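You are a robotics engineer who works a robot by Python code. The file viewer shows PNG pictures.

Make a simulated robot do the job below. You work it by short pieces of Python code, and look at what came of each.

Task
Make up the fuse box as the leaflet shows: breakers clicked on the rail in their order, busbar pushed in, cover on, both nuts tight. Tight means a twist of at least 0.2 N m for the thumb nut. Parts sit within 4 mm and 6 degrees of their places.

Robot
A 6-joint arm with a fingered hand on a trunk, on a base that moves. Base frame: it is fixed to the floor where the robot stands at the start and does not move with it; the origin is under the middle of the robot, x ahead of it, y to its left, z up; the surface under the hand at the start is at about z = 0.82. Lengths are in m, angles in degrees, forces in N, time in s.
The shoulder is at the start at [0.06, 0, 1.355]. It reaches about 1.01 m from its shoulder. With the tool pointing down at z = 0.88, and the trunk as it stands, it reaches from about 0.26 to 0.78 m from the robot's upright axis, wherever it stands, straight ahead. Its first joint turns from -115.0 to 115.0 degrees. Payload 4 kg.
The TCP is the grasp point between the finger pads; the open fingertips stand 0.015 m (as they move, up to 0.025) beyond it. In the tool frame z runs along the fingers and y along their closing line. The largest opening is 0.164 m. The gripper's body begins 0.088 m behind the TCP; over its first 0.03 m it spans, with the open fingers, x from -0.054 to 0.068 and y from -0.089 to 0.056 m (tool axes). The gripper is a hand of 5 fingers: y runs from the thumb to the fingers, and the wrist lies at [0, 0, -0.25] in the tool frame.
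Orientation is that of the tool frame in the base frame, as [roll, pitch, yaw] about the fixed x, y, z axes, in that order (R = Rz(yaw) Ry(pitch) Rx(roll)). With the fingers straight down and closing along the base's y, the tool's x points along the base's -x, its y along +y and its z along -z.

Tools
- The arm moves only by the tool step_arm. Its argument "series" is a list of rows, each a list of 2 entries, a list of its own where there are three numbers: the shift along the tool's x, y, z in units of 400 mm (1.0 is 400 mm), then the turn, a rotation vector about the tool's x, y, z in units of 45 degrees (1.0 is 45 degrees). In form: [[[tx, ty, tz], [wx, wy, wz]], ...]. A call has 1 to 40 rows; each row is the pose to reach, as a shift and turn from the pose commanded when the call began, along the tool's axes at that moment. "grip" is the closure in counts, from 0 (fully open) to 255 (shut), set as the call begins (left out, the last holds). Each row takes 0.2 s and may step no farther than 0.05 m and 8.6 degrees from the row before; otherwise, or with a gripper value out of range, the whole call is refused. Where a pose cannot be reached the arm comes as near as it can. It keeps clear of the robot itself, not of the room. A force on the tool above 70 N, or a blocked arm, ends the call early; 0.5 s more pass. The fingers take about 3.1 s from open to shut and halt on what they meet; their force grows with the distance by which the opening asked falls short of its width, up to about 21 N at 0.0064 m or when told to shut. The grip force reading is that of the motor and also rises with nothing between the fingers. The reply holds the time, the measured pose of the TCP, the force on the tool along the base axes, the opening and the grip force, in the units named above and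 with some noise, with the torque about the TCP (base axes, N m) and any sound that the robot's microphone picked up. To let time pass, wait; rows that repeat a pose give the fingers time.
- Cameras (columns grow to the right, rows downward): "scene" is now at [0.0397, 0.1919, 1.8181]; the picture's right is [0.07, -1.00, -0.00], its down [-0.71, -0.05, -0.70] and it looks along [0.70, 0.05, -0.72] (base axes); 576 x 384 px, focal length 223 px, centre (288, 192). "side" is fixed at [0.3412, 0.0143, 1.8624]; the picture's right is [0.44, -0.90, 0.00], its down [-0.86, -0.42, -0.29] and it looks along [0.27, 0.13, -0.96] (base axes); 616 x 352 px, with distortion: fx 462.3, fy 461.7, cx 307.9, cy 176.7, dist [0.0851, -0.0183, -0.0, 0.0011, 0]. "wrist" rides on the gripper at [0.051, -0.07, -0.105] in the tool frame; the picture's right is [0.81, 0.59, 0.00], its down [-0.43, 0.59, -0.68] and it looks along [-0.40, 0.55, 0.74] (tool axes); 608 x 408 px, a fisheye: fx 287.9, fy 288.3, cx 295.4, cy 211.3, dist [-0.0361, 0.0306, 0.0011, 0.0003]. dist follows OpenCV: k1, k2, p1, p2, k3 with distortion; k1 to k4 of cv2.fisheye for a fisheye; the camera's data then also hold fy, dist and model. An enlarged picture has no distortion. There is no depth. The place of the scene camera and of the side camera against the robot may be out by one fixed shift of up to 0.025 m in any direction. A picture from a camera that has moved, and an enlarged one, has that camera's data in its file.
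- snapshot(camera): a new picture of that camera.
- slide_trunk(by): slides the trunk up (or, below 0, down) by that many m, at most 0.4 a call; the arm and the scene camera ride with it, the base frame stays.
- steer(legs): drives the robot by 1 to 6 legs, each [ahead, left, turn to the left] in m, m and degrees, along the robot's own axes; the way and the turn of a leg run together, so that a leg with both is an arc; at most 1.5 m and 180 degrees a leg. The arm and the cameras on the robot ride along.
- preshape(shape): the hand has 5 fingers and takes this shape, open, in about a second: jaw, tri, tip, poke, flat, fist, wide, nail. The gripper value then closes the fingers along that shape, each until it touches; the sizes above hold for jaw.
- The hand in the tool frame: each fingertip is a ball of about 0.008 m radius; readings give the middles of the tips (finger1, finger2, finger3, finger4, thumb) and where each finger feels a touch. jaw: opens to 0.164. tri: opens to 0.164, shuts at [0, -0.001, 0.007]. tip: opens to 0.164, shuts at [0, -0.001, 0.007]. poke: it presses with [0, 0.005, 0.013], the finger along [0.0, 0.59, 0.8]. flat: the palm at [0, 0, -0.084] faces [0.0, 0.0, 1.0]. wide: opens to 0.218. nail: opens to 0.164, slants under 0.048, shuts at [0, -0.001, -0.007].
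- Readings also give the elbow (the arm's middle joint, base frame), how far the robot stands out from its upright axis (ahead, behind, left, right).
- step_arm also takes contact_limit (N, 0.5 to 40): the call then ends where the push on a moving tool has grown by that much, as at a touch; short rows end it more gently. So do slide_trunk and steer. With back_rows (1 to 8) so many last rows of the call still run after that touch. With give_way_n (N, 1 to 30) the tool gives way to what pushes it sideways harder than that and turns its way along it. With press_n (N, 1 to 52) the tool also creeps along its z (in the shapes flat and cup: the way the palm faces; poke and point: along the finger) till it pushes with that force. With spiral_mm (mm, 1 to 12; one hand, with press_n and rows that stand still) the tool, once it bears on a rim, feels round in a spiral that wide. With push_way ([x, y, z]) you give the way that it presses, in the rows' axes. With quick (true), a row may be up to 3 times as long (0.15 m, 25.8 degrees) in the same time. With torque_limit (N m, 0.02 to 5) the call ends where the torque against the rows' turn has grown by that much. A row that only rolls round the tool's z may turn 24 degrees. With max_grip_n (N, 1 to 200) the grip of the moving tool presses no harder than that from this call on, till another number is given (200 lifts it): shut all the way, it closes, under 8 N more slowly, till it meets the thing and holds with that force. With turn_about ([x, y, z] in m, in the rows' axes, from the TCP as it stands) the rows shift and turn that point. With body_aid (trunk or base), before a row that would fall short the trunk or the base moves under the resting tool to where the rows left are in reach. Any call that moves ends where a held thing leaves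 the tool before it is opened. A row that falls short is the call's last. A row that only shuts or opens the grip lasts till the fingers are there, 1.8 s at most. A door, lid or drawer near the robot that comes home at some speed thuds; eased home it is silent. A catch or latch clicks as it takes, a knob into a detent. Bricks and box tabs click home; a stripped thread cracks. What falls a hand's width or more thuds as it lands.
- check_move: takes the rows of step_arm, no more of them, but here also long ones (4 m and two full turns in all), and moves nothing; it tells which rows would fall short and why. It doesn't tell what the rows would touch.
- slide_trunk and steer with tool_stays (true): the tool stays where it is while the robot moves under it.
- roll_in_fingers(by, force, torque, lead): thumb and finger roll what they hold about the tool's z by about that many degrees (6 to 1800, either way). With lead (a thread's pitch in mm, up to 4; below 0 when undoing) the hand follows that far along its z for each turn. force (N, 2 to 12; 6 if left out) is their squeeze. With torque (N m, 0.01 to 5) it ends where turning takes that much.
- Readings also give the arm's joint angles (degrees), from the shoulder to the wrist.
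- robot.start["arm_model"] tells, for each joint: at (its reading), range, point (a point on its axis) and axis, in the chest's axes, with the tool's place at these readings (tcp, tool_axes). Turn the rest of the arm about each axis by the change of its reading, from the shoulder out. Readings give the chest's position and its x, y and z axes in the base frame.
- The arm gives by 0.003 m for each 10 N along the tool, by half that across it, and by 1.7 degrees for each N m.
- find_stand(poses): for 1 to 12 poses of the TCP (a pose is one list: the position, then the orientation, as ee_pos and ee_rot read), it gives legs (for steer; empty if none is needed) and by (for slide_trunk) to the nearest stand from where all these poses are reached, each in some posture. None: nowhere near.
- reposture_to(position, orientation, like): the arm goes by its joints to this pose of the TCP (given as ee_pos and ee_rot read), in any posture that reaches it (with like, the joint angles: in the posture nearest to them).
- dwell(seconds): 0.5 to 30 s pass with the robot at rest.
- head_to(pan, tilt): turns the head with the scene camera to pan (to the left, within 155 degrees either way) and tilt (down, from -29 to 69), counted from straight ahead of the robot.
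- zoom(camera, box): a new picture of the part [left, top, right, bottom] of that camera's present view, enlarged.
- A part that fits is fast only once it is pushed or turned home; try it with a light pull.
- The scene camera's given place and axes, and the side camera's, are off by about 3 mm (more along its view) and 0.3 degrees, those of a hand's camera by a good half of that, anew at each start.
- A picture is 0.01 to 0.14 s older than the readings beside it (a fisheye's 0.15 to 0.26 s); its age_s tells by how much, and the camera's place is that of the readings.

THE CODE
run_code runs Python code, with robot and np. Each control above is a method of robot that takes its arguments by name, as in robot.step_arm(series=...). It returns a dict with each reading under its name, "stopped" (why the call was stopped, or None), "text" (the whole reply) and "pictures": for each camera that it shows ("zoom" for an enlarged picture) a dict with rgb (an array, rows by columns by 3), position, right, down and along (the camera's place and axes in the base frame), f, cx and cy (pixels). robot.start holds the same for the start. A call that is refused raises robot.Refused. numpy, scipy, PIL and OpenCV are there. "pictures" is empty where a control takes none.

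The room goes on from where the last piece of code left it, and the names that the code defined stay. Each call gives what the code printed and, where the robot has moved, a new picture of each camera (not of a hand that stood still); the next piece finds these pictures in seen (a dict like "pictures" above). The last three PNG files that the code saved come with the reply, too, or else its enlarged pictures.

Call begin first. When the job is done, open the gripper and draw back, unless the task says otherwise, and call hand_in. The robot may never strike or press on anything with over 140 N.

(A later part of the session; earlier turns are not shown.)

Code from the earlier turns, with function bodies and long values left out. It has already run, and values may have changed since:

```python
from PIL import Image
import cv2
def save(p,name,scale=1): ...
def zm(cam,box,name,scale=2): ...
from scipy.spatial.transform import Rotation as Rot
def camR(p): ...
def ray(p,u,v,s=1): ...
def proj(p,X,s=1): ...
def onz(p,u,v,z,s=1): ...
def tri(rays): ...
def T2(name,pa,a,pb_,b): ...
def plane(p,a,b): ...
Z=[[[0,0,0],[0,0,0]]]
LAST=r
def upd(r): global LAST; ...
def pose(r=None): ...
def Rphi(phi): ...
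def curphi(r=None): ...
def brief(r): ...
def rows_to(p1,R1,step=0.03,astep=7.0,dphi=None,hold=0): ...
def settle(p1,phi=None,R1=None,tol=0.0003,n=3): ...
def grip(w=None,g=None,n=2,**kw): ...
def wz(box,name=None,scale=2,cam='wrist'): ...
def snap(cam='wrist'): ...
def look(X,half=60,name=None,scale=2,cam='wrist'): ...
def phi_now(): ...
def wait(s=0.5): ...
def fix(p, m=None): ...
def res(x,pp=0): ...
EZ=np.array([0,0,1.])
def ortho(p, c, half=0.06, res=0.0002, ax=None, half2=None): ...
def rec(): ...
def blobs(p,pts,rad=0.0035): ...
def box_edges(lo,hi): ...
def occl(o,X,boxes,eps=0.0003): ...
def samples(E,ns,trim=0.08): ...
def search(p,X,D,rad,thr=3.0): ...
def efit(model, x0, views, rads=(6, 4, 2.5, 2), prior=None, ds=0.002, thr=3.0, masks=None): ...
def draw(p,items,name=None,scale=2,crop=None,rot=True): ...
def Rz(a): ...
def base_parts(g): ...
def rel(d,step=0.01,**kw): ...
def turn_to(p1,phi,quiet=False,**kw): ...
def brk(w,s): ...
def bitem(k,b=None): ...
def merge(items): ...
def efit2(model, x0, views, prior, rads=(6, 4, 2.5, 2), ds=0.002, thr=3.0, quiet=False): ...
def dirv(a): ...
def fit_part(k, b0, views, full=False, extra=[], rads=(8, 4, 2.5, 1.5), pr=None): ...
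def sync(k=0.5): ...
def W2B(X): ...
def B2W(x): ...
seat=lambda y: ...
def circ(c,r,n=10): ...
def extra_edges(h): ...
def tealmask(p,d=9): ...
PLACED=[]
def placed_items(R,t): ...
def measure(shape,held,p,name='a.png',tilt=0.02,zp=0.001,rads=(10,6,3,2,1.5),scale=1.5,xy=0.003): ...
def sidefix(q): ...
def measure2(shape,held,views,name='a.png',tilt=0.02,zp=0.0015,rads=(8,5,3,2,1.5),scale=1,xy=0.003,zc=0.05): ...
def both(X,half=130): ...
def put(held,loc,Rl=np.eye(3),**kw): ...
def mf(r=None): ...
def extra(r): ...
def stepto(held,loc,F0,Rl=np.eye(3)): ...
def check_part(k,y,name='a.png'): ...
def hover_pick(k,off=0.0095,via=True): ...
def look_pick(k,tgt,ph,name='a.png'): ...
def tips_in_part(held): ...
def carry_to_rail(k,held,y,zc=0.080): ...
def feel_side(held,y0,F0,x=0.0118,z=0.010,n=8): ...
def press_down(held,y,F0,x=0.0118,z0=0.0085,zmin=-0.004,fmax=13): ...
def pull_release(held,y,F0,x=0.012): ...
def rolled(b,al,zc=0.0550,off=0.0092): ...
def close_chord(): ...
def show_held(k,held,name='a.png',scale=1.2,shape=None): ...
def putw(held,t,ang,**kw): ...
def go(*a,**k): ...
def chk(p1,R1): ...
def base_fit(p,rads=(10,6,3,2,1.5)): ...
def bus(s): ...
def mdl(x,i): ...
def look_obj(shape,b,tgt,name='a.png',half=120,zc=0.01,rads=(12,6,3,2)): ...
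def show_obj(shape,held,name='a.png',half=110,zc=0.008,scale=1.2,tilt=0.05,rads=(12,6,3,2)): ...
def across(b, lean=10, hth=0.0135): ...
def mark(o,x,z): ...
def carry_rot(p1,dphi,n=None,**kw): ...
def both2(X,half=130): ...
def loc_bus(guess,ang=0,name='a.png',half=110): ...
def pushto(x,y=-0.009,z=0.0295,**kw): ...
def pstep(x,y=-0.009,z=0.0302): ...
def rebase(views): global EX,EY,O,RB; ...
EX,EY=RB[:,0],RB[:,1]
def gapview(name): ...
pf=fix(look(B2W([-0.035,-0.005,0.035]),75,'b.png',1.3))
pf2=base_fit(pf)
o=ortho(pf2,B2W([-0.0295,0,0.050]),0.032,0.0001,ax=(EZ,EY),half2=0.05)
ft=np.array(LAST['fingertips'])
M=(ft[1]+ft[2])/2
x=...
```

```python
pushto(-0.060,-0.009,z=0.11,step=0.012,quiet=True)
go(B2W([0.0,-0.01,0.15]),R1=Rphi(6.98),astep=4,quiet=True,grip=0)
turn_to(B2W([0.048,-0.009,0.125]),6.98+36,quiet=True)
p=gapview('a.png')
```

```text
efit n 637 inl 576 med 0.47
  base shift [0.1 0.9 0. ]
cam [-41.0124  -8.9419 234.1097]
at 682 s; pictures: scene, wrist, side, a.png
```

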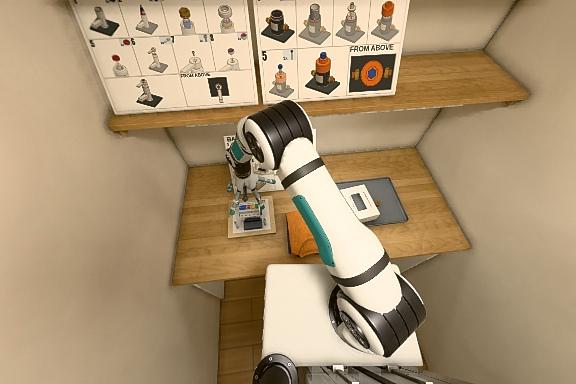

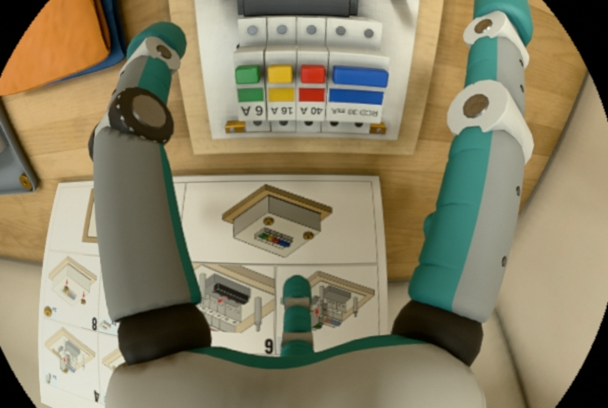

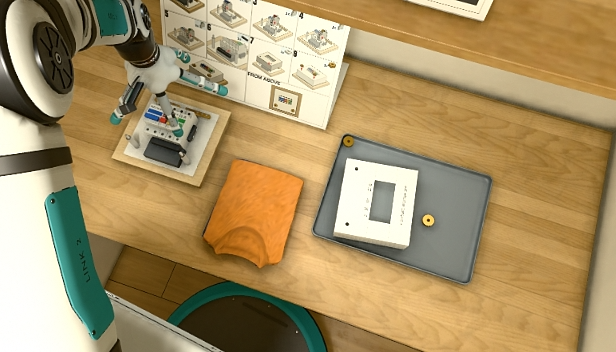

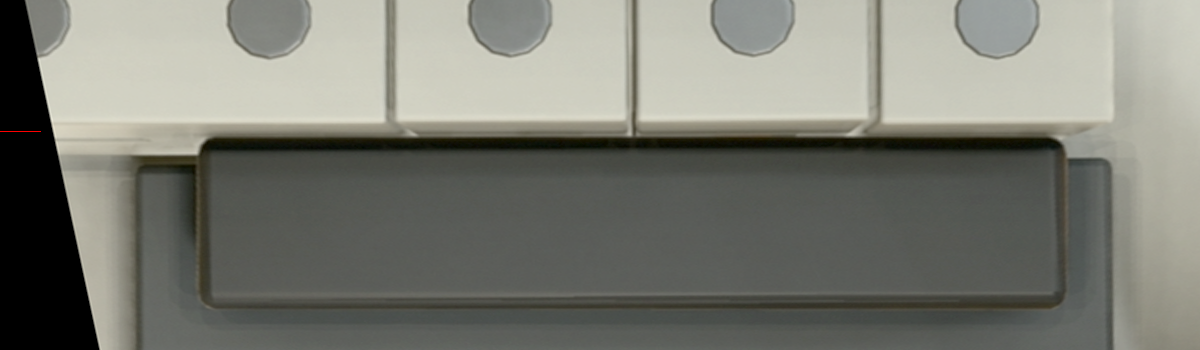

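```python
go(B2W([-0.03,-0.009,0.16]),phi=6.98,quiet=True)
r=upd(robot.preshape(shape='poke')); wait(1); brief(LAST); print(LAST['fingertips'])
p=fix(snap()); pe,Re=pose()
o=ortho(p,pe+Re@np.array([0.005,-0.025,-0.03]),0.06,0.0003,ax=(-Re[:,2],-Re[:,1]),half2=0.06)
tp=LAST['fingertips'][4]; cv2.circle(o,(int(o.shape[1]/2+(tp[1]+0.025)/0.0003),int(200+(tp[2]+0.03)/0.0003)),27,(255,0,0),1)
Image.fromarray(o).save('a.png')
q=wz([40,40,220,170],'b.png',1.3,cam='side')
```

```text
t 685.9 pos [0.5529, 0.4548, 0.9979] rot [179.8, 0.1, 97.3] phi 7.3 F [0.4, -0.1, -0.5] T [-0.01, 0.02, 0.03] w 0.0 ff 0.1 j7 31.6 stop None | mean force: [-0.06, -0.02, -0.02]
[[0.0263, -0.0081, -0.032], [0.0162, 0.0216, -0.0321], [-0.0163, 0.0219, -0.0306], [-0.0253, -0.008, -0.0319], [-0.0003, -0.001, 0.0064]]
at 686 s; pictures: scene, wrist, side, a.png, b.png
```

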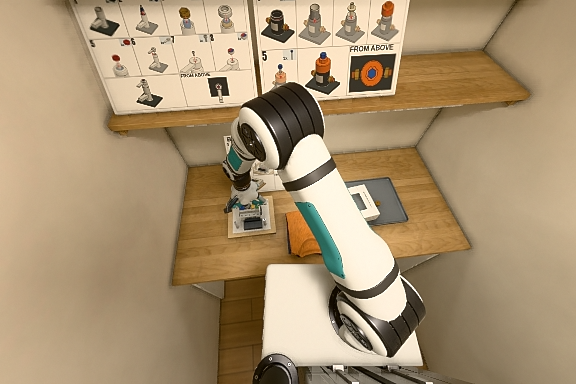

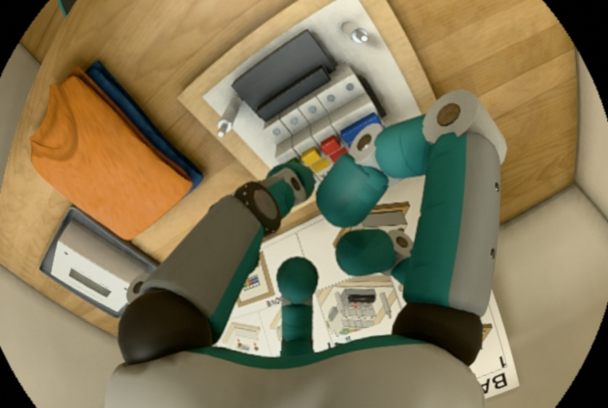

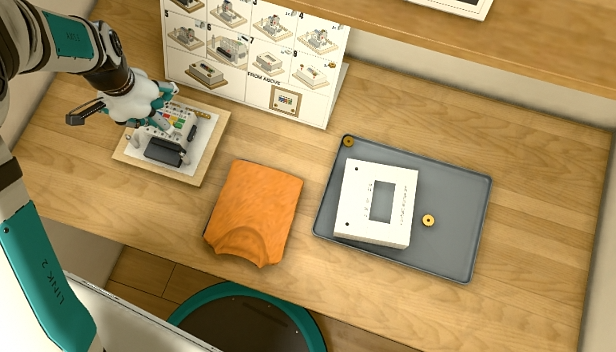

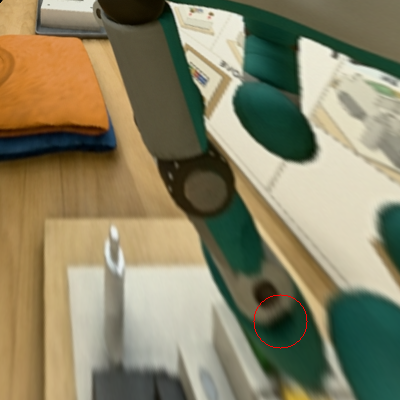

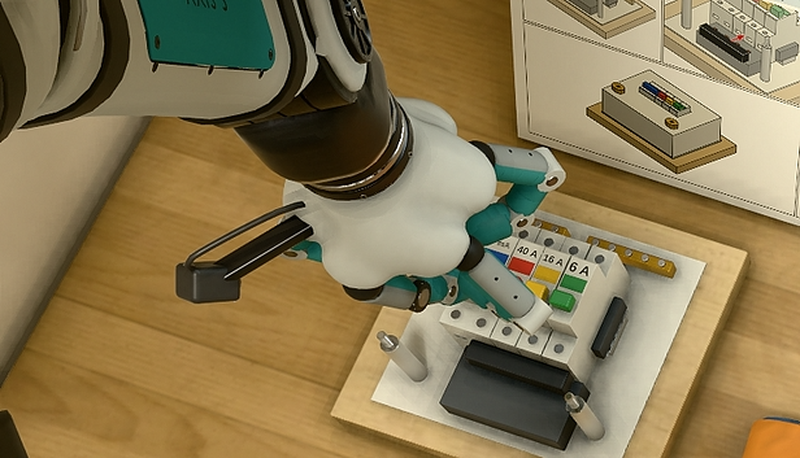

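```python
Rp=Rot.from_rotvec(-EY*np.radians(20)).as_matrix()@Rphi(17); M=np.array([0,-0.001,0.0064])
pushto(-0.035,-0.009,z=0.11,step=0.008,astep=3,quiet=True)
pushto(-0.0395,-0.009,z=0.065,step=0.005,quiet=True); wait(); print(sync(0.7),LAST['joint angles'])
pushto(-0.0392,-0.009,z=0.048,step=0.004,contact_limit=3); wait(1); F0=mf()
if not LAST['stopped']:
  for z in np.arange(0.047,0.037,-0.0007):
    F=pstep(-0.0392,-0.009,z)
    if F[2]>1.5: break
print(z)
q=wz([112,110,222,173],'a.png',1.5,cam='side')
```

```text
[-0.5  0.8 -0.3] [-45.4, 53.9, 0.0, 113.1, -104.3, 12.3, 131.1]
t 692.3 pos [0.5438, 0.455, 0.8949] rot [160.3, 3.2, 106.6] phi 17.7 F [-0.5, 0.4, 0.3] T [-0.03, -0.02, 0.01] w 0.0 ff 0.1 j7 135.8 stop None | touch: [-, -, -, [-0.0509, -0.0185, -0.0191], -]
     meas-cmd mm [ 0.6 -0.   0.2] [0.2 0.1 0.2]
  -39.2 F [-0.1  0.5  1.3] [None, None, None, [-53.4, -61.8, 68.4], None] 
  -39.2 F [-0.2  1.3  2.8] [None, None, None, [-54.5, -61.3, 68.0], None] 
0.0463
at 695 s; pictures: scene, wrist, side, a.png
```

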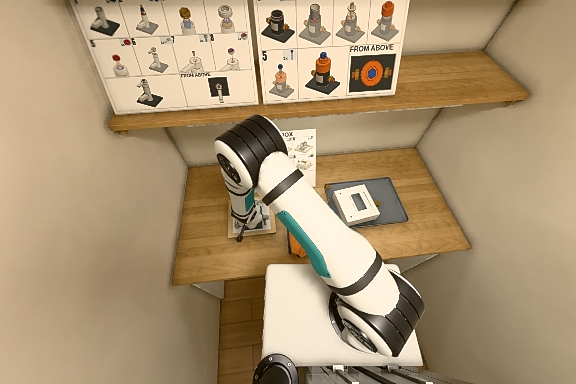

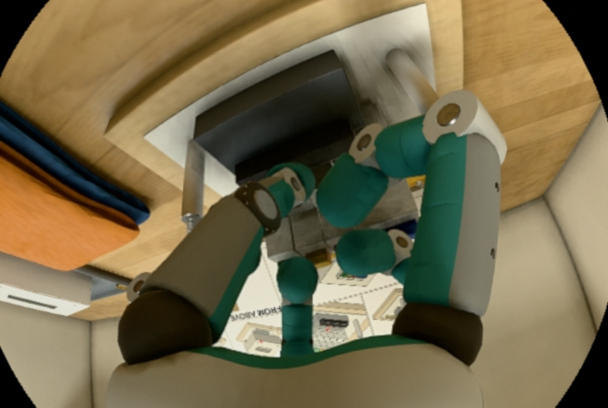

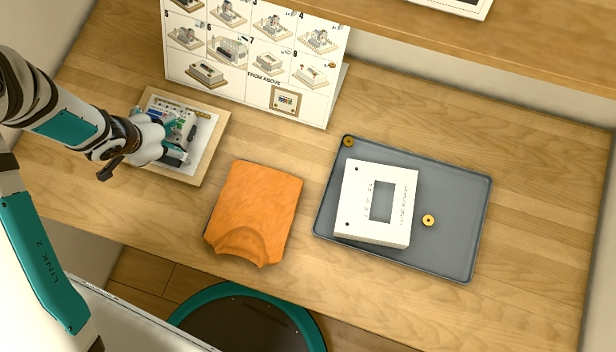

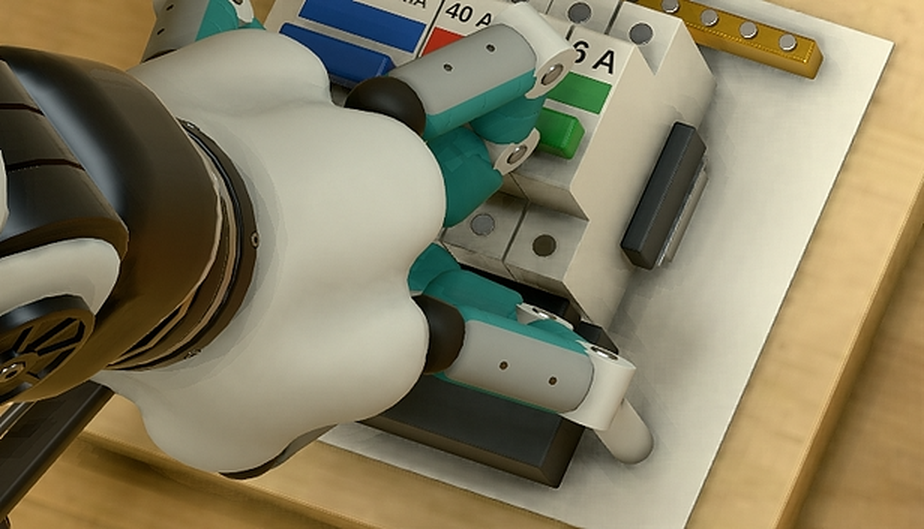

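```python
pushto(-0.0392,-0.009,z=0.062,step=0.005,quiet=True)
Rp=Rot.from_rotvec(-EY*np.radians(20)).as_matrix()@Rphi(42)
pushto(-0.0392,-0.009,z=0.062,astep=4,quiet=True)
pushto(-0.0392,-0.009,z=0.048,step=0.004,contact_limit=2); wait(1); F0=mf()
if not LAST['stopped']:
  for z in np.arange(0.047,0.037,-0.0007):
    F=pstep(-0.0392,-0.009,z)
    if F[2]>1.5: break
print(z)
q=wz([112,110,222,173],'a.png',1.5,cam='side')
```

```text
t 699.6 pos [0.5445, 0.4546, 0.8944] rot [163.4, 11.1, 130.6] phi 43.9 F [0.6, 0.1, 0.3] T [0.01, 0.01, 0.02] w 0.0 ff 0.1 j7 111.1 stop None | 
     meas-cmd mm [ 1.5 -0.8 -0.2] [0.2 0.1 0.3]
  -39.2 F [-0.2  0.1  0.3]  
  -39.2 F [-0.3  0.2  0.2]  
  -39.2 F [-0.4  0.3  0.3]  
  -39.2 F [-0.1  0.1  0.2]  
  -39.2 F [-0.6  0.4  0. ]  
  -39.2 F [-0.2 -0.2  0.1]  
  -39.2 F [-0.2  0.6 -0.2]  
  -39.2 F [-0.6  0.5  0.3] [None, None, None, None, [-38.4, -3.8, 33.0]] 
  -39.2 F [-0.6 -0.4  1.9] [None, None, None, None, [-37.3, -3.3, 32.1]] 
0.041400000000000006
at 709 s; pictures: scene, wrist, side, a.png
```

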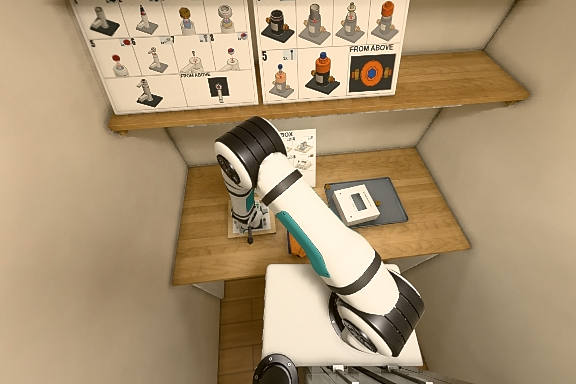

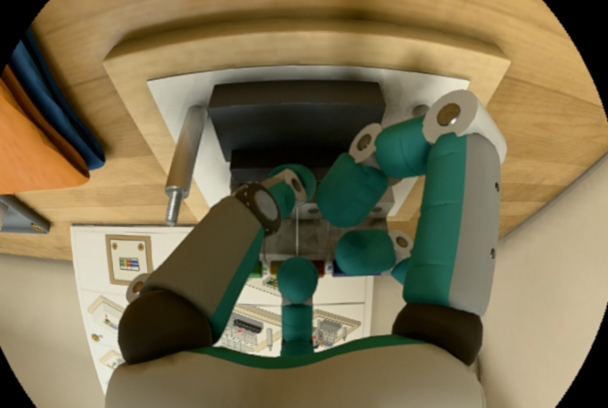

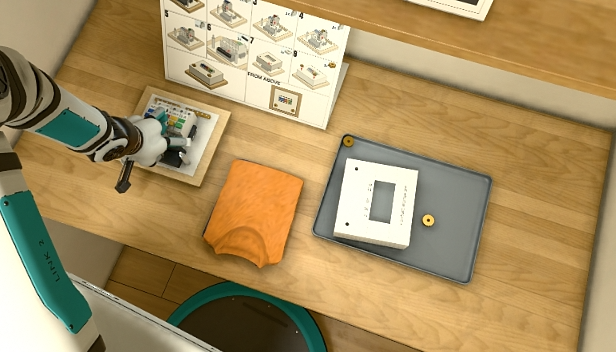

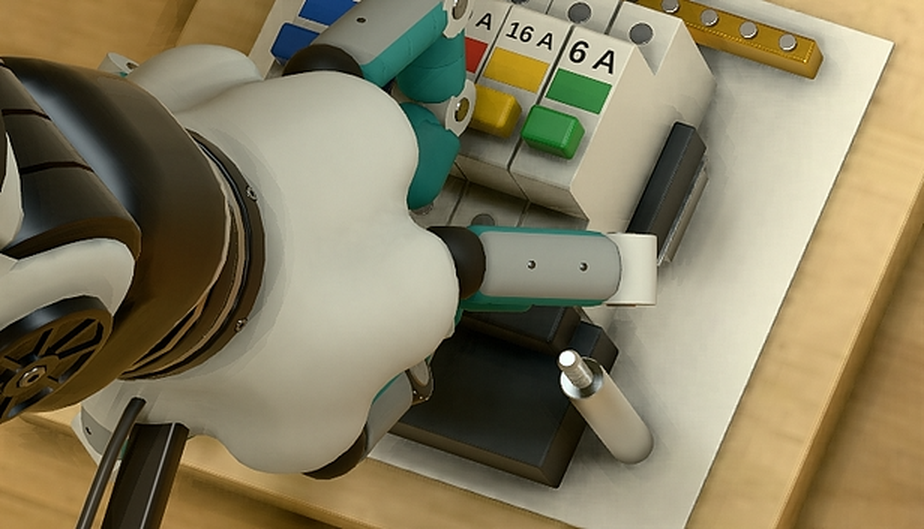

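```python
pushto(-0.0388,-0.009,0.045,quiet=True); pushto(-0.0388,-0.0135,0.045,quiet=True); pushto(-0.0388,-0.0135,0.043,quiet=True)
z=0.0414; F=pstep(-0.0388,-0.0135,z)
for x in np.arange(-0.040,-0.0495,-0.0012):
    if F[2]<1.2: z-=0.0004
    if F[2]>3: z+=0.0003
    F=pstep(x,-0.0135,z)
pushto(x,-0.0135,0.046,step=0.002,quiet=True); pushto(x,-0.0135,0.07,step=0.006,quiet=True)
q=wz([112,110,222,173],'a.png',1.5,cam='side')
```

```text
-38.8 F [-0.4 -0.3  2.1] [None, None, None, None, [-38.3, -9.0, 32.6]] 
  -40.0 F [-0.1 -0.5  3.5] [None, None, None, None, [-39.2, -9.3, 32.4]] 
  -41.2 F [-0.4  0.3  1.9] [None, None, None, None, [-41.0, -8.7, 31.7]] 
  -42.4 F [ 0.3 -0.7  2.7] [None, None, None, None, [-41.6, -9.8, 31.3]] 
  -43.6 F [0.1 0.2 2.5] [None, None, None, None, [-42.7, -9.1, 32.5]] 
  -44.8 F [ 0.3 -0.6  3. ] [None, None, None, None, [-43.7, -9.2, 33.2]] 
  -46.0 F [0.2 0.2 2.3] [None, None, None, None, [-45.4, -9.2, 31.5]] 
  -47.2 F [-0.  -0.2  3.3] [None, None, None, None, [-46.5, -9.7, 31.6]] 
  -48.4 F [-1.   0.1  1.9] [None, None, None, None, [-46.7, -12.5, 32.4]]
at 723 s; pictures: scene, wrist, side, a.png
```

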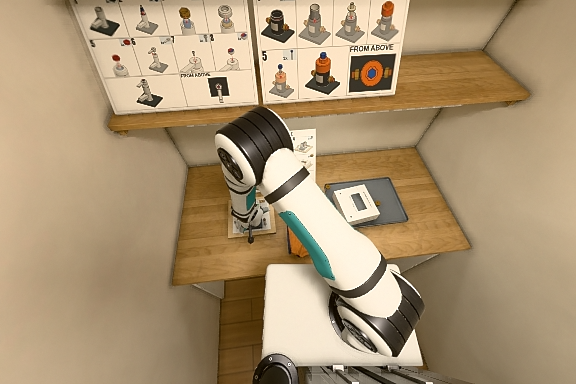

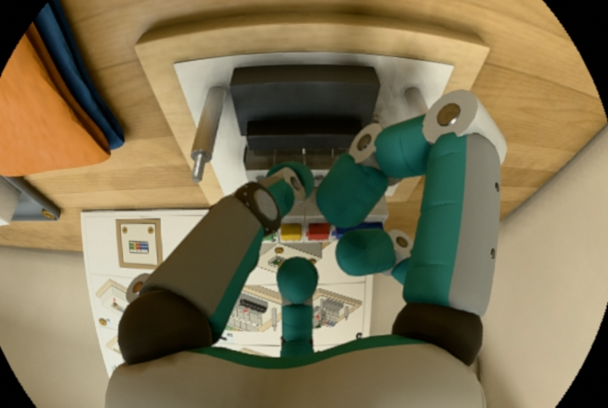

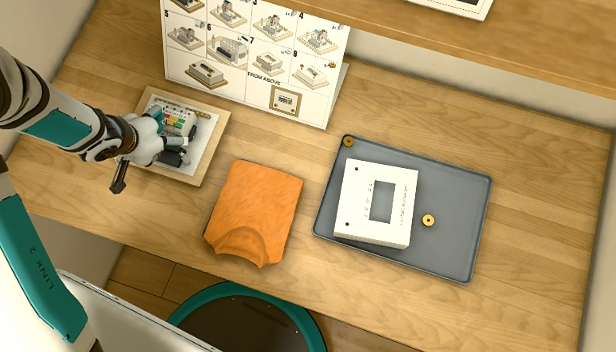

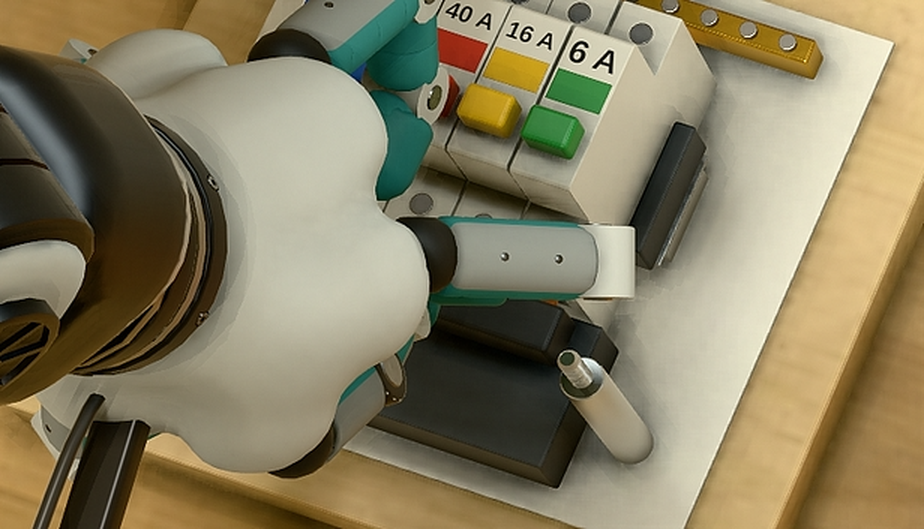

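```python
pushto(-0.0425,-0.0135,0.045,step=0.006,quiet=True); wait(); F0=mf()
z=0.0416; F=pstep(-0.0425,-0.0135,z)
for x in np.arange(-0.0437,-0.0505,-0.0012):
    if F[2]<1.0: z-=0.0004
    if F[2]>2.5: z+=0.0003
    F=pstep(x,-0.0135,z)
pushto(x,-0.0135,0.046,step=0.002,quiet=True); pushto(x,-0.0135,0.10,step=0.008,quiet=True)
go(B2W([0.0,-0.01,0.14]),R1=Rphi(42.98),astep=4,quiet=True)
go(B2W([0.048,-0.009,0.125]),quiet=True)
p=gapview('a.png')
```

```text
-42.5 F [ 0.1 -0.7  2.2] [None, None, None, None, [-41.6, -8.9, 33.6]] 
  -43.7 F [ 0.5 -0.1  1.1] [None, None, None, None, [-42.3, -9.2, 31.4]] 
  -44.9 F [0.1 0.  2. ] [None, None, None, None, [-44.1, -8.7, 32.4]] 
  -46.1 F [0.7 0.1 1.7] [None, None, None, None, [-45.6, -8.6, 33.5]] 
  -47.3 F [0.7 0.1 1.6]  
  -48.5 F [ 0.7 -0.5  2.3] [None, None, None, None, [-48.3, -8.4, 33.7]] 
  -49.7 F [0.8 0.2 1.9] [None, None, None, None, [-48.0, -11.2, 32.1]] 
  efit n 715 inl 619 med 0.30
  base shift [ 0.2  1.  -0.1]
cam [-40.4841  -9.1012 234.219 ]
at 738 s; pictures: scene, wrist, side, a.png
```

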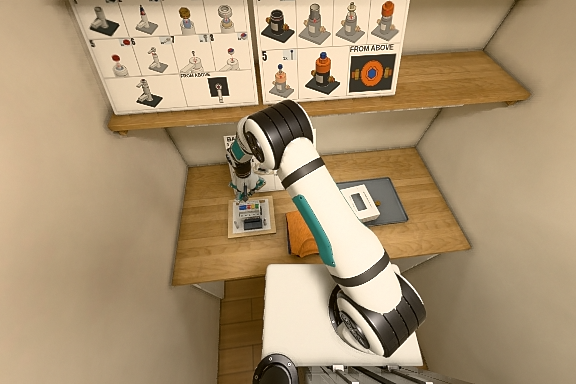

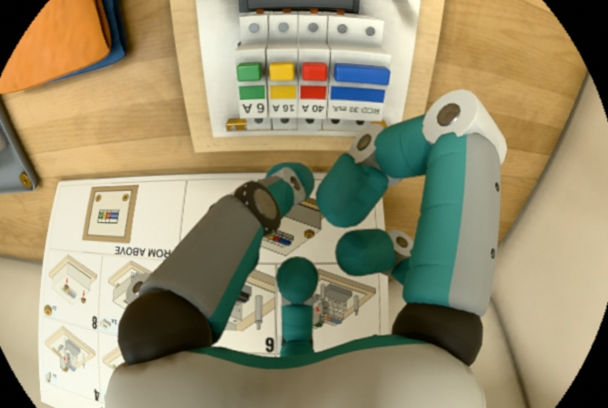

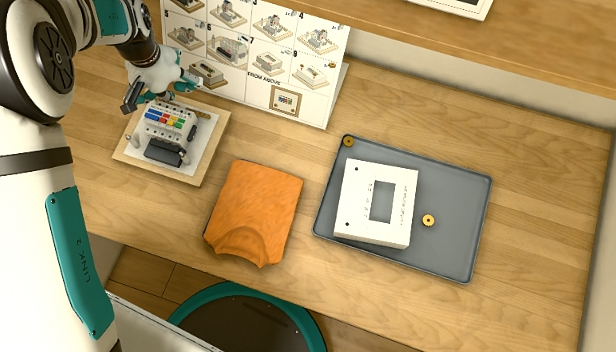

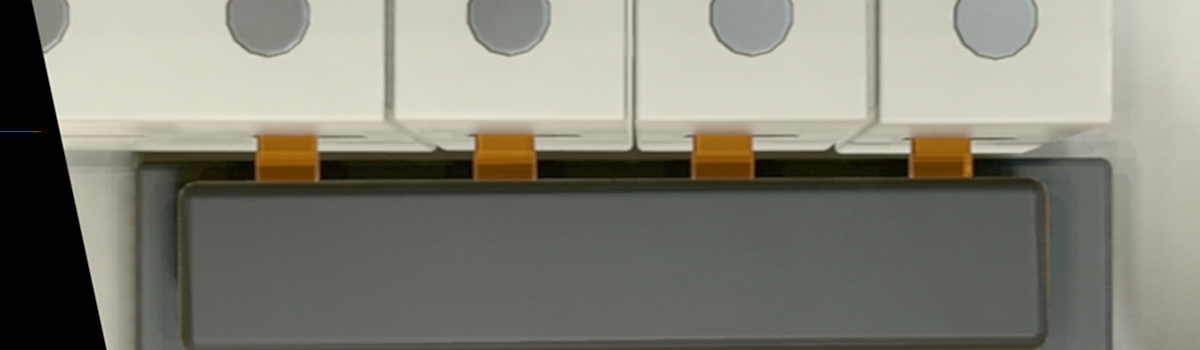

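```python
def stroke(x0,x1,y=-0.0125,lo=1.5,hi=3.0):
    global F0
    pushto(x0,y,0.050,step=0.006,quiet=True); pushto(x0,y,0.0445,step=0.003,quiet=True); wait(); F0=mf()
    for z in np.arange(0.043,0.039,-0.0007):
        F=pstep(x0,y,z)
        if F[2]>lo: break
    for x in np.arange(x0-0.0015,x1-1e-6,-0.0015):
        if F[2]<lo: z-=0.0004
        if F[2]>hi: z+=0.0003
        F=pstep(x,y,z)
    pushto(x,y,0.046,step=0.002,quiet=True)
go(B2W([0.0,-0.01,0.13]),quiet=True)
pushto(-0.0385,-0.0125,z=0.10,step=0.01,astep=3,quiet=True); pushto(-0.0385,-0.0125,z=0.065,step=0.006,quiet=True)
stroke(-0.0383,-0.0445)
pushto(-0.0445,-0.0125,0.075,step=0.006,quiet=True)
q=sidefix(wz([112,110,222,173],cam='side')); Image.fromarray(ortho(q,B2W([-0.04,-0.02,0.035]),0.025,0.0001,half2=0.04)).save('a.png')
p=fix(look(B2W([-0.04,-0.009,0.03]),80,'b.png',1.2))
```

```text
-38.3 F [ 0.3 -0.1  0.1]  
  -38.3 F [ 0.4 -0.5  0.7] [None, None, None, None, [-36.6, -7.7, 33.8]] 
  -38.3 F [-0.3 -0.7  1.7] [None, None, None, None, [-35.6, -7.6, 32.8]] 
  -39.8 F [ 0.6 -0.8  2.3] [None, None, None, None, [-38.6, -7.6, 32.5]] 
  -41.3 F [ 0.9 -0.1  2.9] [None, None, None, None, [-39.8, -7.6, 32.8]] 
  -42.8 F [ 0.9 -0.5  3.5] [None, None, None, None, [-42.0, -7.7, 31.7]] 
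  -44.3 F [1.2 0.3 3.1] [None, None, None, None, [-43.7, -8.6, 32.1]]
at 754 s; pictures: scene, wrist, side, a.png, b.png
```

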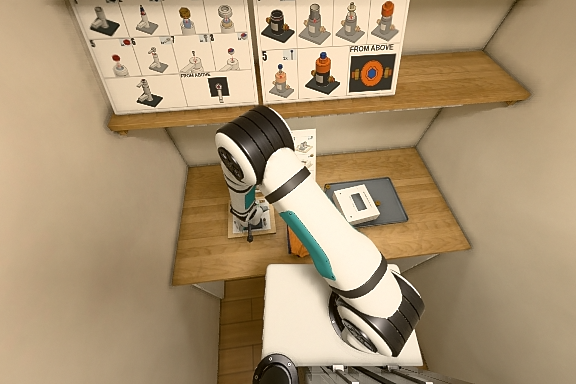

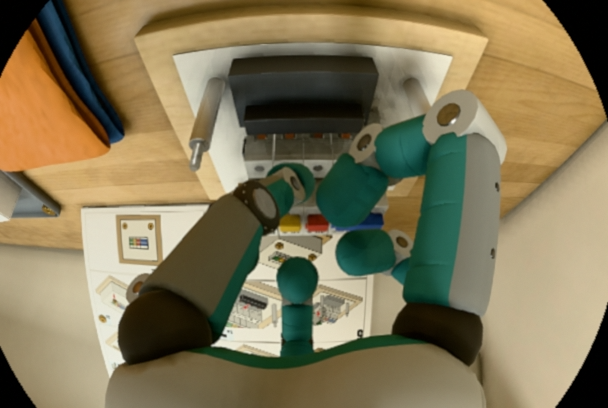

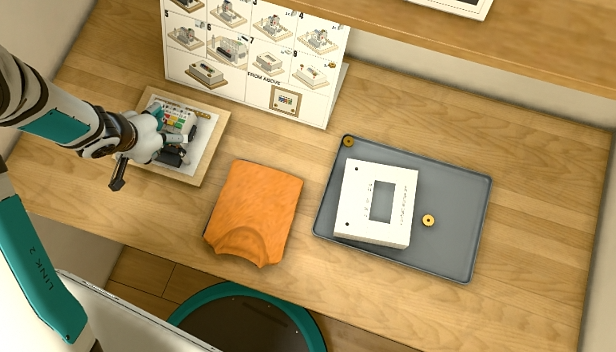

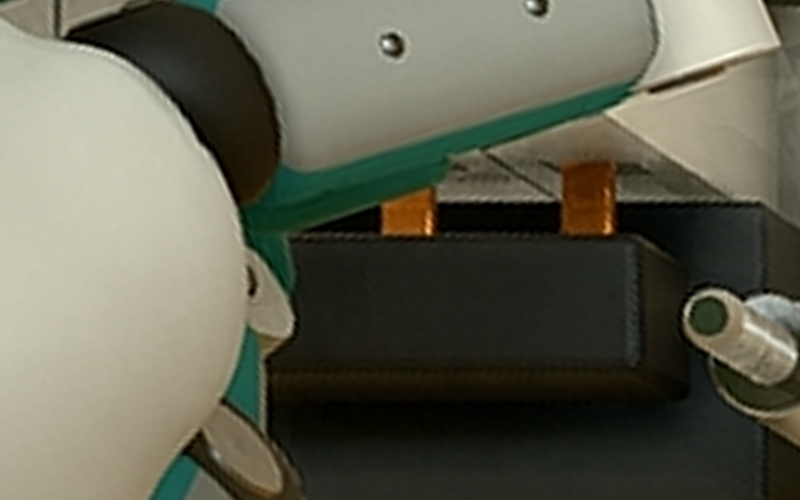

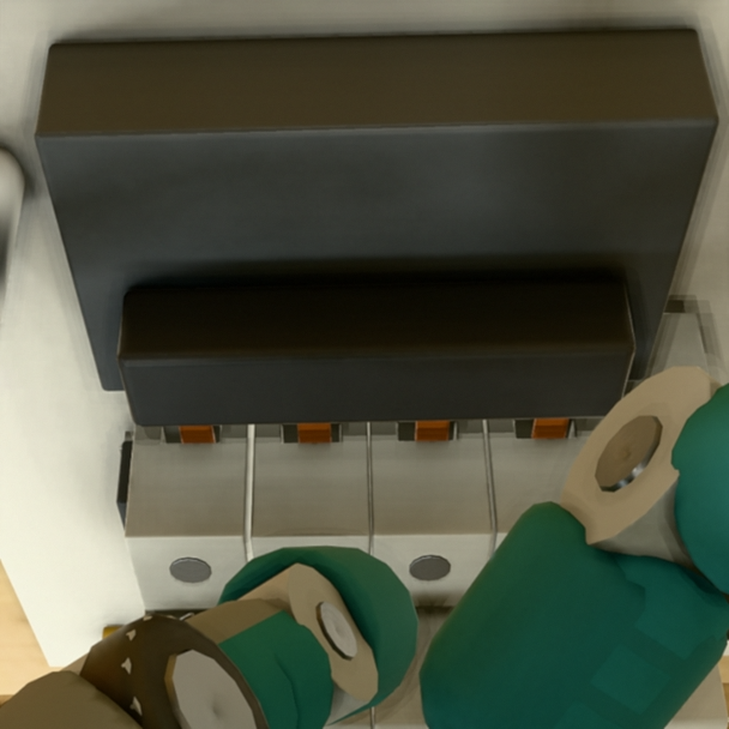

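```python
pushto(-0.0445,-0.0125,0.11,step=0.01,quiet=True)
go(B2W([0.0,0.0,0.14]),R1=Rphi(42.98),astep=4,quiet=True)
turn_to(B2W([0.023,0.027,0.12]),186.98,quiet=True); wait(); print(sync(0.7))
Rp=Rphi(186.98)
def poke_down(y,x=0.0235,fmax=11):
    global F0
    pushto(x,y,0.095,step=0.01,quiet=True); pushto(x,y,0.080,step=0.004,contact_limit=2,quiet=True); wait(); F0=mf(); heard=''
    for z in np.arange(0.078,0.066,-0.001):
        F=pstep(x,y,z)
        if 'heard' in LAST['text']: heard+=extra(LAST)
        if F[2]>fmax: break
    pushto(x,y,0.078,step=0.003,quiet=True); heard+=extra(LAST); pushto(x,y,0.095,step=0.006,quiet=True); return heard
print('HEARD',poke_down(0.0274))
```

```text
[-0.3 -1.  -0.5]
  23.5 F [-0.3  0.4 -0.6]  
  23.5 F [0.4 0.1 0.9] [None, None, None, None, [23.1, 27.2, 67.8]] 
  23.5 F [-0.1 -0.3  2.8] [None, None, None, None, [22.4, 28.0, 67.3]] 
  23.5 F [ 0.2 -0.4  4.9] [None, None, None, None, [22.6, 26.8, 66.4]] 
  23.5 F [-0.2 -0.8  7.1] [None, None, None, None, [21.5, 27.7, 64.5]] 
  23.5 F [-0.4 -1.5  8. ] [None, None, None, None, [22.5, 27.3, 64.7]] 
  23.5 F [ 0.1 -2.3 11.2] [None, None, None, None, [22.8, 27.3, 63.5]] 
HEARD
at 774 s; pictures: scene, wrist, side
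```

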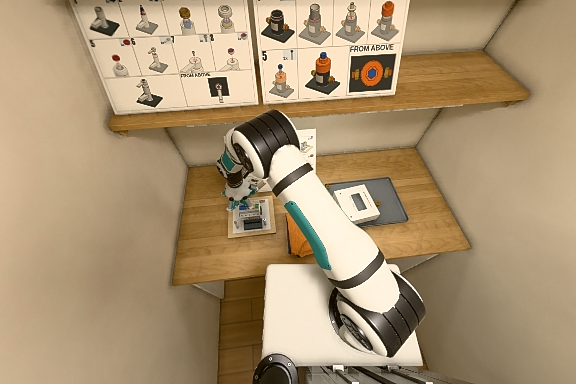

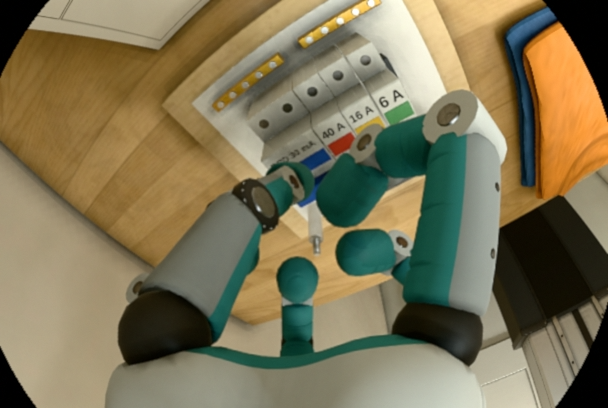

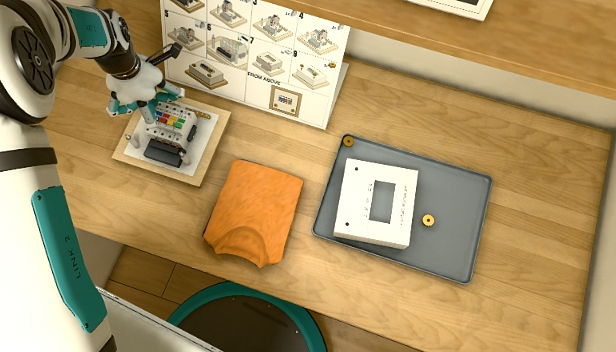

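```python
print('RED',poke_down(0.0004,x=0.0225))
print('YELLOW',poke_down(-0.0176,x=0.0225))
```

```text
22.5 F [ 0.2 -0.2 -0.3]  
  22.5 F [ 0.2 -0.1  0.5]  
  22.5 F [ 1.  -0.4  2.8] [None, None, None, None, [22.0, -0.2, 67.0]] 
  22.5 F [ 0.2 -0.7  5.4] [None, None, None, None, [20.9, 0.1, 65.8]] 
  22.5 F [-0.4 -1.   7.1] [None, None, None, None, [20.1, 0.3, 65.2]] 
  22.5 F [-1.2 -1.4  9.1] [None, None, None, None, [20.0, 0.3, 64.2]] 
  22.5 F [-0.9 -1.5 10.2] [None, None, None, None, [20.1, 0.8, 63.7]] 
  22.5 F [-1.2 -2.4 13.5] [None, None, None, None, [20.3, 0.6, 63.8]] 
RED 
  22.5 F [ 0.  -0.1 -0.3]  
  22.5 F [-0.3  0.3 -0.2]  
  22.5 F [ 0.3 -0.   1.8] [None, None, None, None, [21.5, -17.4, 67.8]] 
  22.5 F [-0.1  0.   2.4] [None, None, None, None, [21.2, -17.6, 66.3]] 
  22.5 F [-0.3 -1.1  5.7] [None, None, None, None, [21.9, -17.0, 63.8]] heard: snap
  22.5 F [ 0.2 -1.5  9.6] [None, None, None, None, [20.1, -17.4, 65.0]] 
  22.5 F [-0.9 -1.3 10. ] [None, None, None, None, [20.5, -18.5, 63.0]] 
  22.5 F [-0.3 -2.  13.5] [None, None, None, None, [21.0, -17.5, 61.7]] 
YELLOW heard: snap
at 801 s; pictures: scene, wrist, side
```

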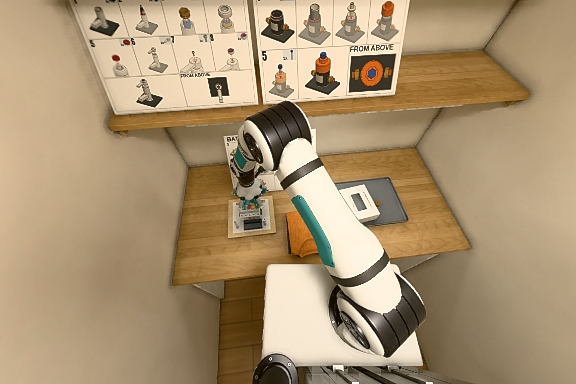

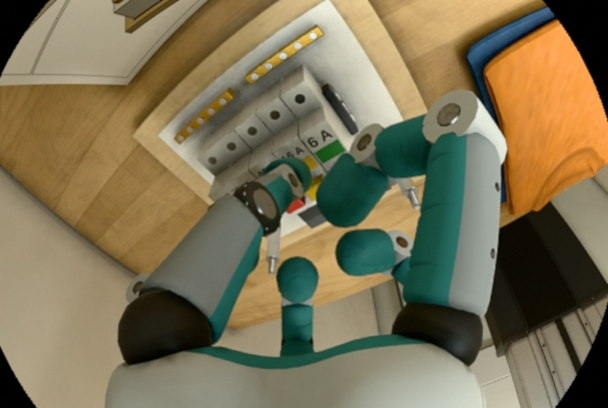

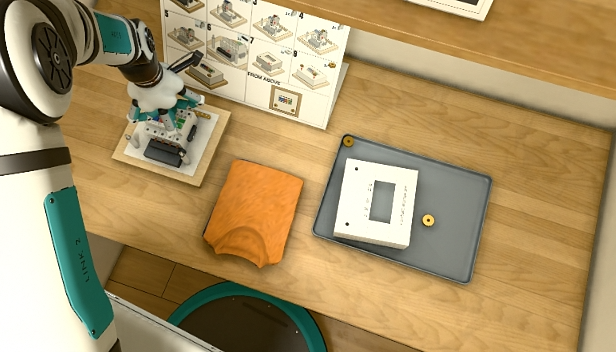

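```python
print('GREEN',poke_down(-0.0357,x=0.0225,fmax=9))
```

```text
22.5 F [0.1 0.  0. ]  
  22.5 F [ 0.6 -0.6  1.8] [None, None, None, None, [22.2, -35.6, 67.6]] 
  22.5 F [ 1.1 -0.1  2.7] [None, None, None, None, [21.2, -36.3, 66.6]] 
  22.5 F [ 2.  -0.2  5.1] [None, None, None, None, [21.9, -35.7, 66.9]] heard: snap
  22.5 F [ 2.3 -1.6  7.2] [None, None, None, None, [21.7, -35.8, 66.1]] 
  22.5 F [ 2.  -2.   9.7] [None, None, None, None, [21.4, -35.1, 64.4]] 
GREEN heard: snap
at 812 s; pictures: scene, wrist, side
```

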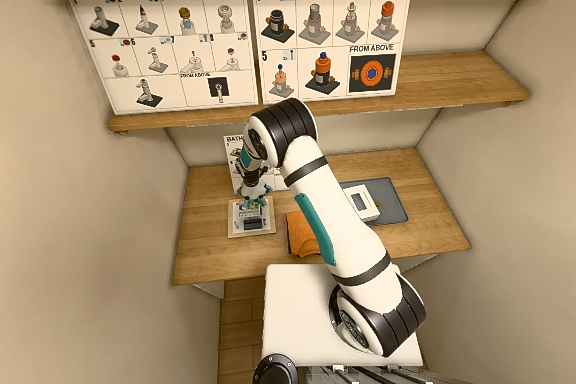

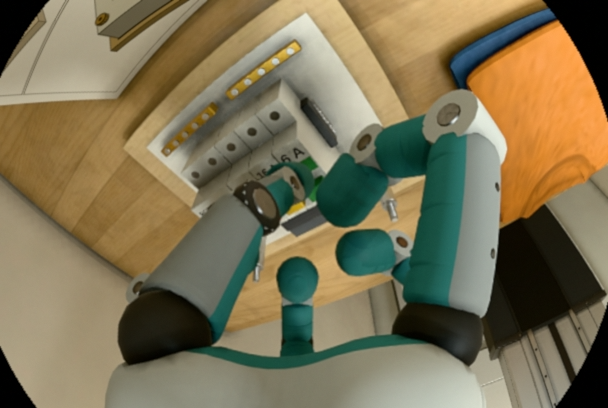

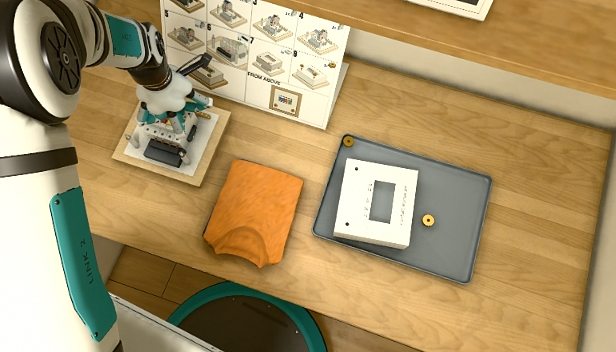

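```python
def upd(r):
    global LAST
    if 'ee_pos' in r: LAST=r
    for l in r['text'].split('\n'):
        if l.startswith('heard'): print('   !!',r.get('clock'),l)
    return r
go(B2W([-0.02,-0.01,0.15]),quiet=True)
turn_to(B2W([-0.07,-0.009,0.15]),6.98,quiet=True)
upd(robot.preshape(shape='tip')); grip(0.045,n=4); wait(1)
Rp=Rot.from_rotvec(-EY*np.radians(18)).as_matrix()@Rphi(6.98)
ft=np.array(LAST['fingertips']); M=(ft[1]+ft[2])/2; M[0]=0
pushto(-0.068,-0.008,z=0.065,step=0.006,astep=2,quiet=True); wait(); print(sync(0.7),LAST['joint angles'])
pushto(-0.068,-0.008,z=0.0300,step=0.005,contact_limit=3); wait(1); F0=mf()
for x in list(np.arange(-0.064,-0.056,0.002))+list(np.arange(-0.056,-0.044,0.001)):
    F=pstep(x,-0.008,0.0300)
    if F[0]<-3.8: break
for xx in np.arange(x-0.0015,-0.0585,-0.0015): pushto(xx,-0.008,0.0300,quiet=True)
pushto(-0.062,-0.008,0.030,quiet=True); pushto(-0.062,-0.008,z=0.11,step=0.012,quiet=True)
go(B2W([0.0,-0.01,0.15]),R1=Rphi(6.98),astep=4,quiet=True,grip=0)
turn_to(B2W([0.048,-0.009,0.125]),6.98+36,quiet=True)
p=gapview('a.png')
```

```text
t 822.7 pos [0.5155, 0.4512, 0.9901] rot [179.9, 0.1, 96.8] phi 6.8 F [0.1, 0.4, -0.3] T [-0.03, -0.02, 0.01] w 0.046 ff 0.1 j7 34.1 stop None | mean force: [-0.15, 0.05, 0.09]
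  tips [[0.1133, -0.0369, -0.0111], [0.018, 0.0243, 0.0063], [-0.0166, 0.0241, 0.0068], [-0.1105, -0.0366, -0.0078], [-0.0001, -0.0306, 0.0062]]
[ 1.1 -0.1  0.8] [-49.0, 52.9, 0.0, 118.3, -112.8, 12.6, 153.6]
t 829.5 pos [0.4923, 0.4486, 0.8687] rot [162.2, -0.1, 97.4] phi 7.4 F [-0.5, 0.8, -0.9] T [-0.01, 0.03, 0.0] w 0.0459 ff 0.0 j7 162.9 stop None | 
     meas-cmd mm [ 1.5 -0.9 -0.6] [0.1 0.2 0.4]
  -64.0 F [-0.   0.2 -0.5]  
  -62.0 F [-0.2 -0.1 -0.6]  
  -60.0 F [-0.2  0.4 -0.4]  
  -58.0 F [-0.6 -0.3 -0.1]  
  -56.0 F [-0.3 -0.2 -0.2]  
  -55.0 F [-0.1  0.2 -0.3]  
  -54.0 F [-0.  -0.1 -0.3]  
  -53.0 F [-1.   0.1 -0.2] [None, [-43.4, 13.7, 33.0], None, None, None] 
  -52.0 F [-2.   0.4  0.4] [None, [-42.9, 13.6, 33.4], [-42.5, -28.2, 32.7], None, None] 
  -51.0 F [-4.5 -0.2  2. ] [None, [-40.8, 13.0, 32.7], [-41.9, -29.7, 32.9], None, None] 
  efit n 656 inl 596 med 0.39
  base shift [ 0.7  0.1 -1.1]
cam [-40.7379  -9.6074 234.8102]
at 850 s; pictures: scene, wrist, side, a.png
```

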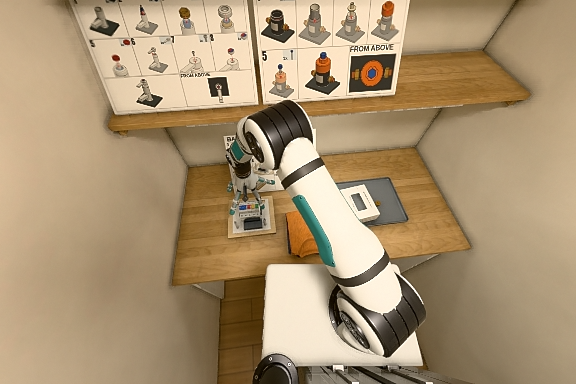

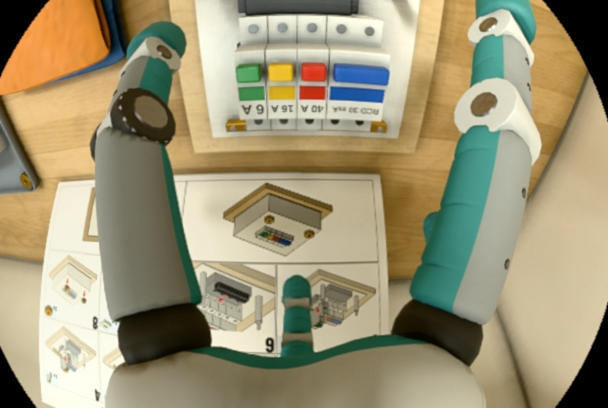

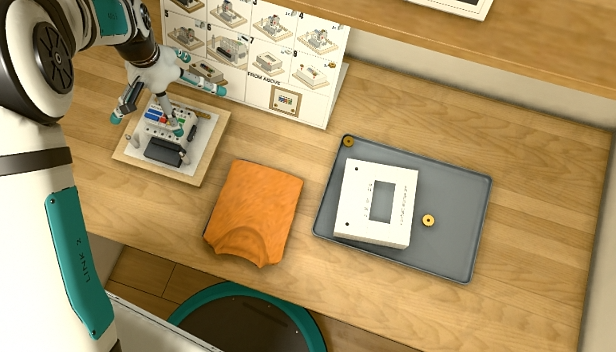

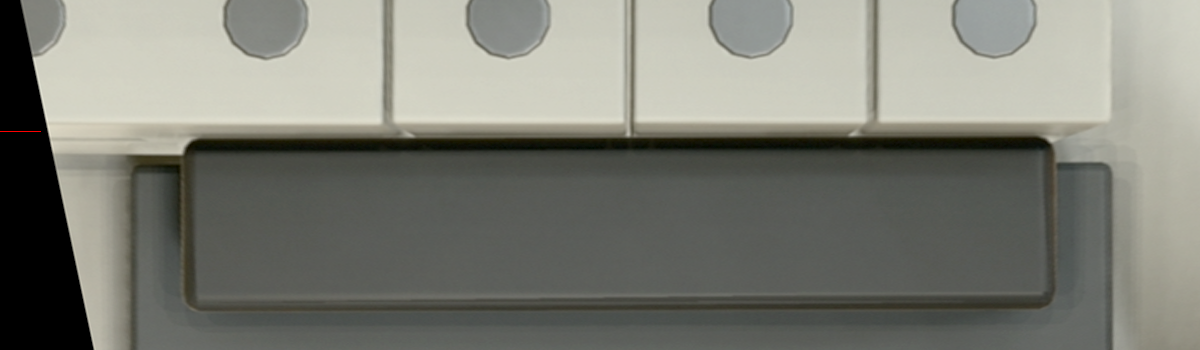

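```python
go(B2W([-0.02,-0.01,0.16]),quiet=True)
turn_to([0.56,0.05,1.02],-74,quiet=True)
upd(robot.preshape(shape='wide')); ims=[]
for g in (0,25,45,70):
    r=upd(robot.step_arm(series=Z*4,grip=g)); wait(); print(g,LAST['gripper_width'],LAST['fingertips'])
    p=fix(snap()); pe,Re=pose()
    o=ortho(p,pe+Re@np.array([0.008,-0.085,-0.035]),0.06,0.0004,ax=(-Re[:,2],-Re[:,1]),half2=0.06)
    tp=LAST['fingertips'][4]; cv2.circle(o,(int(o.shape[1]/2+(tp[1]+0.085)/0.0004),int(150+(tp[2]+0.035)/0.0004)),20,(255,0,0),1); ims.append(o)
    if g==25: q=look(pe+[0,0.02,0.04],60,'b.png',1.5,cam='scene')
Image.fromarray(np.hstack(ims)).save('a.png')
r=upd(robot.step_arm(series=Z*4,grip=0))
```

```text
0 0.2178 [[0.1115, -0.0363, -0.0111], [0.07, 0.0955, -0.0114], [-0.0692, 0.0957, -0.011], [-0.109, -0.0346, -0.0062], [-0.0002, -0.1168, -0.013]]
25 0.1976 [[0.1012, -0.0323, -0.0045], [0.0636, 0.0858, -0.0041], [-0.0611, 0.0861, -0.0046], [-0.1014, -0.0334, -0.0033], [-0.0005, -0.1066, -0.0034]]
45 0.1783 [[0.0928, -0.0304, 0.002], [0.058, 0.0788, 0.0018], [-0.0571, 0.0793, 0.0021], [-0.0931, -0.0302, 0.0021], [-0.0003, -0.098, 0.0016]]
70 0.1564 [[0.0822, -0.0268, 0.007], [0.052, 0.07, 0.0068], [-0.052, 0.0715, 0.0068], [-0.0831, -0.0269, 0.0062], [-0.0001, -0.0865, 0.0061]]
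at 866 s; pictures: scene, wrist, side, b.png, a.png
```

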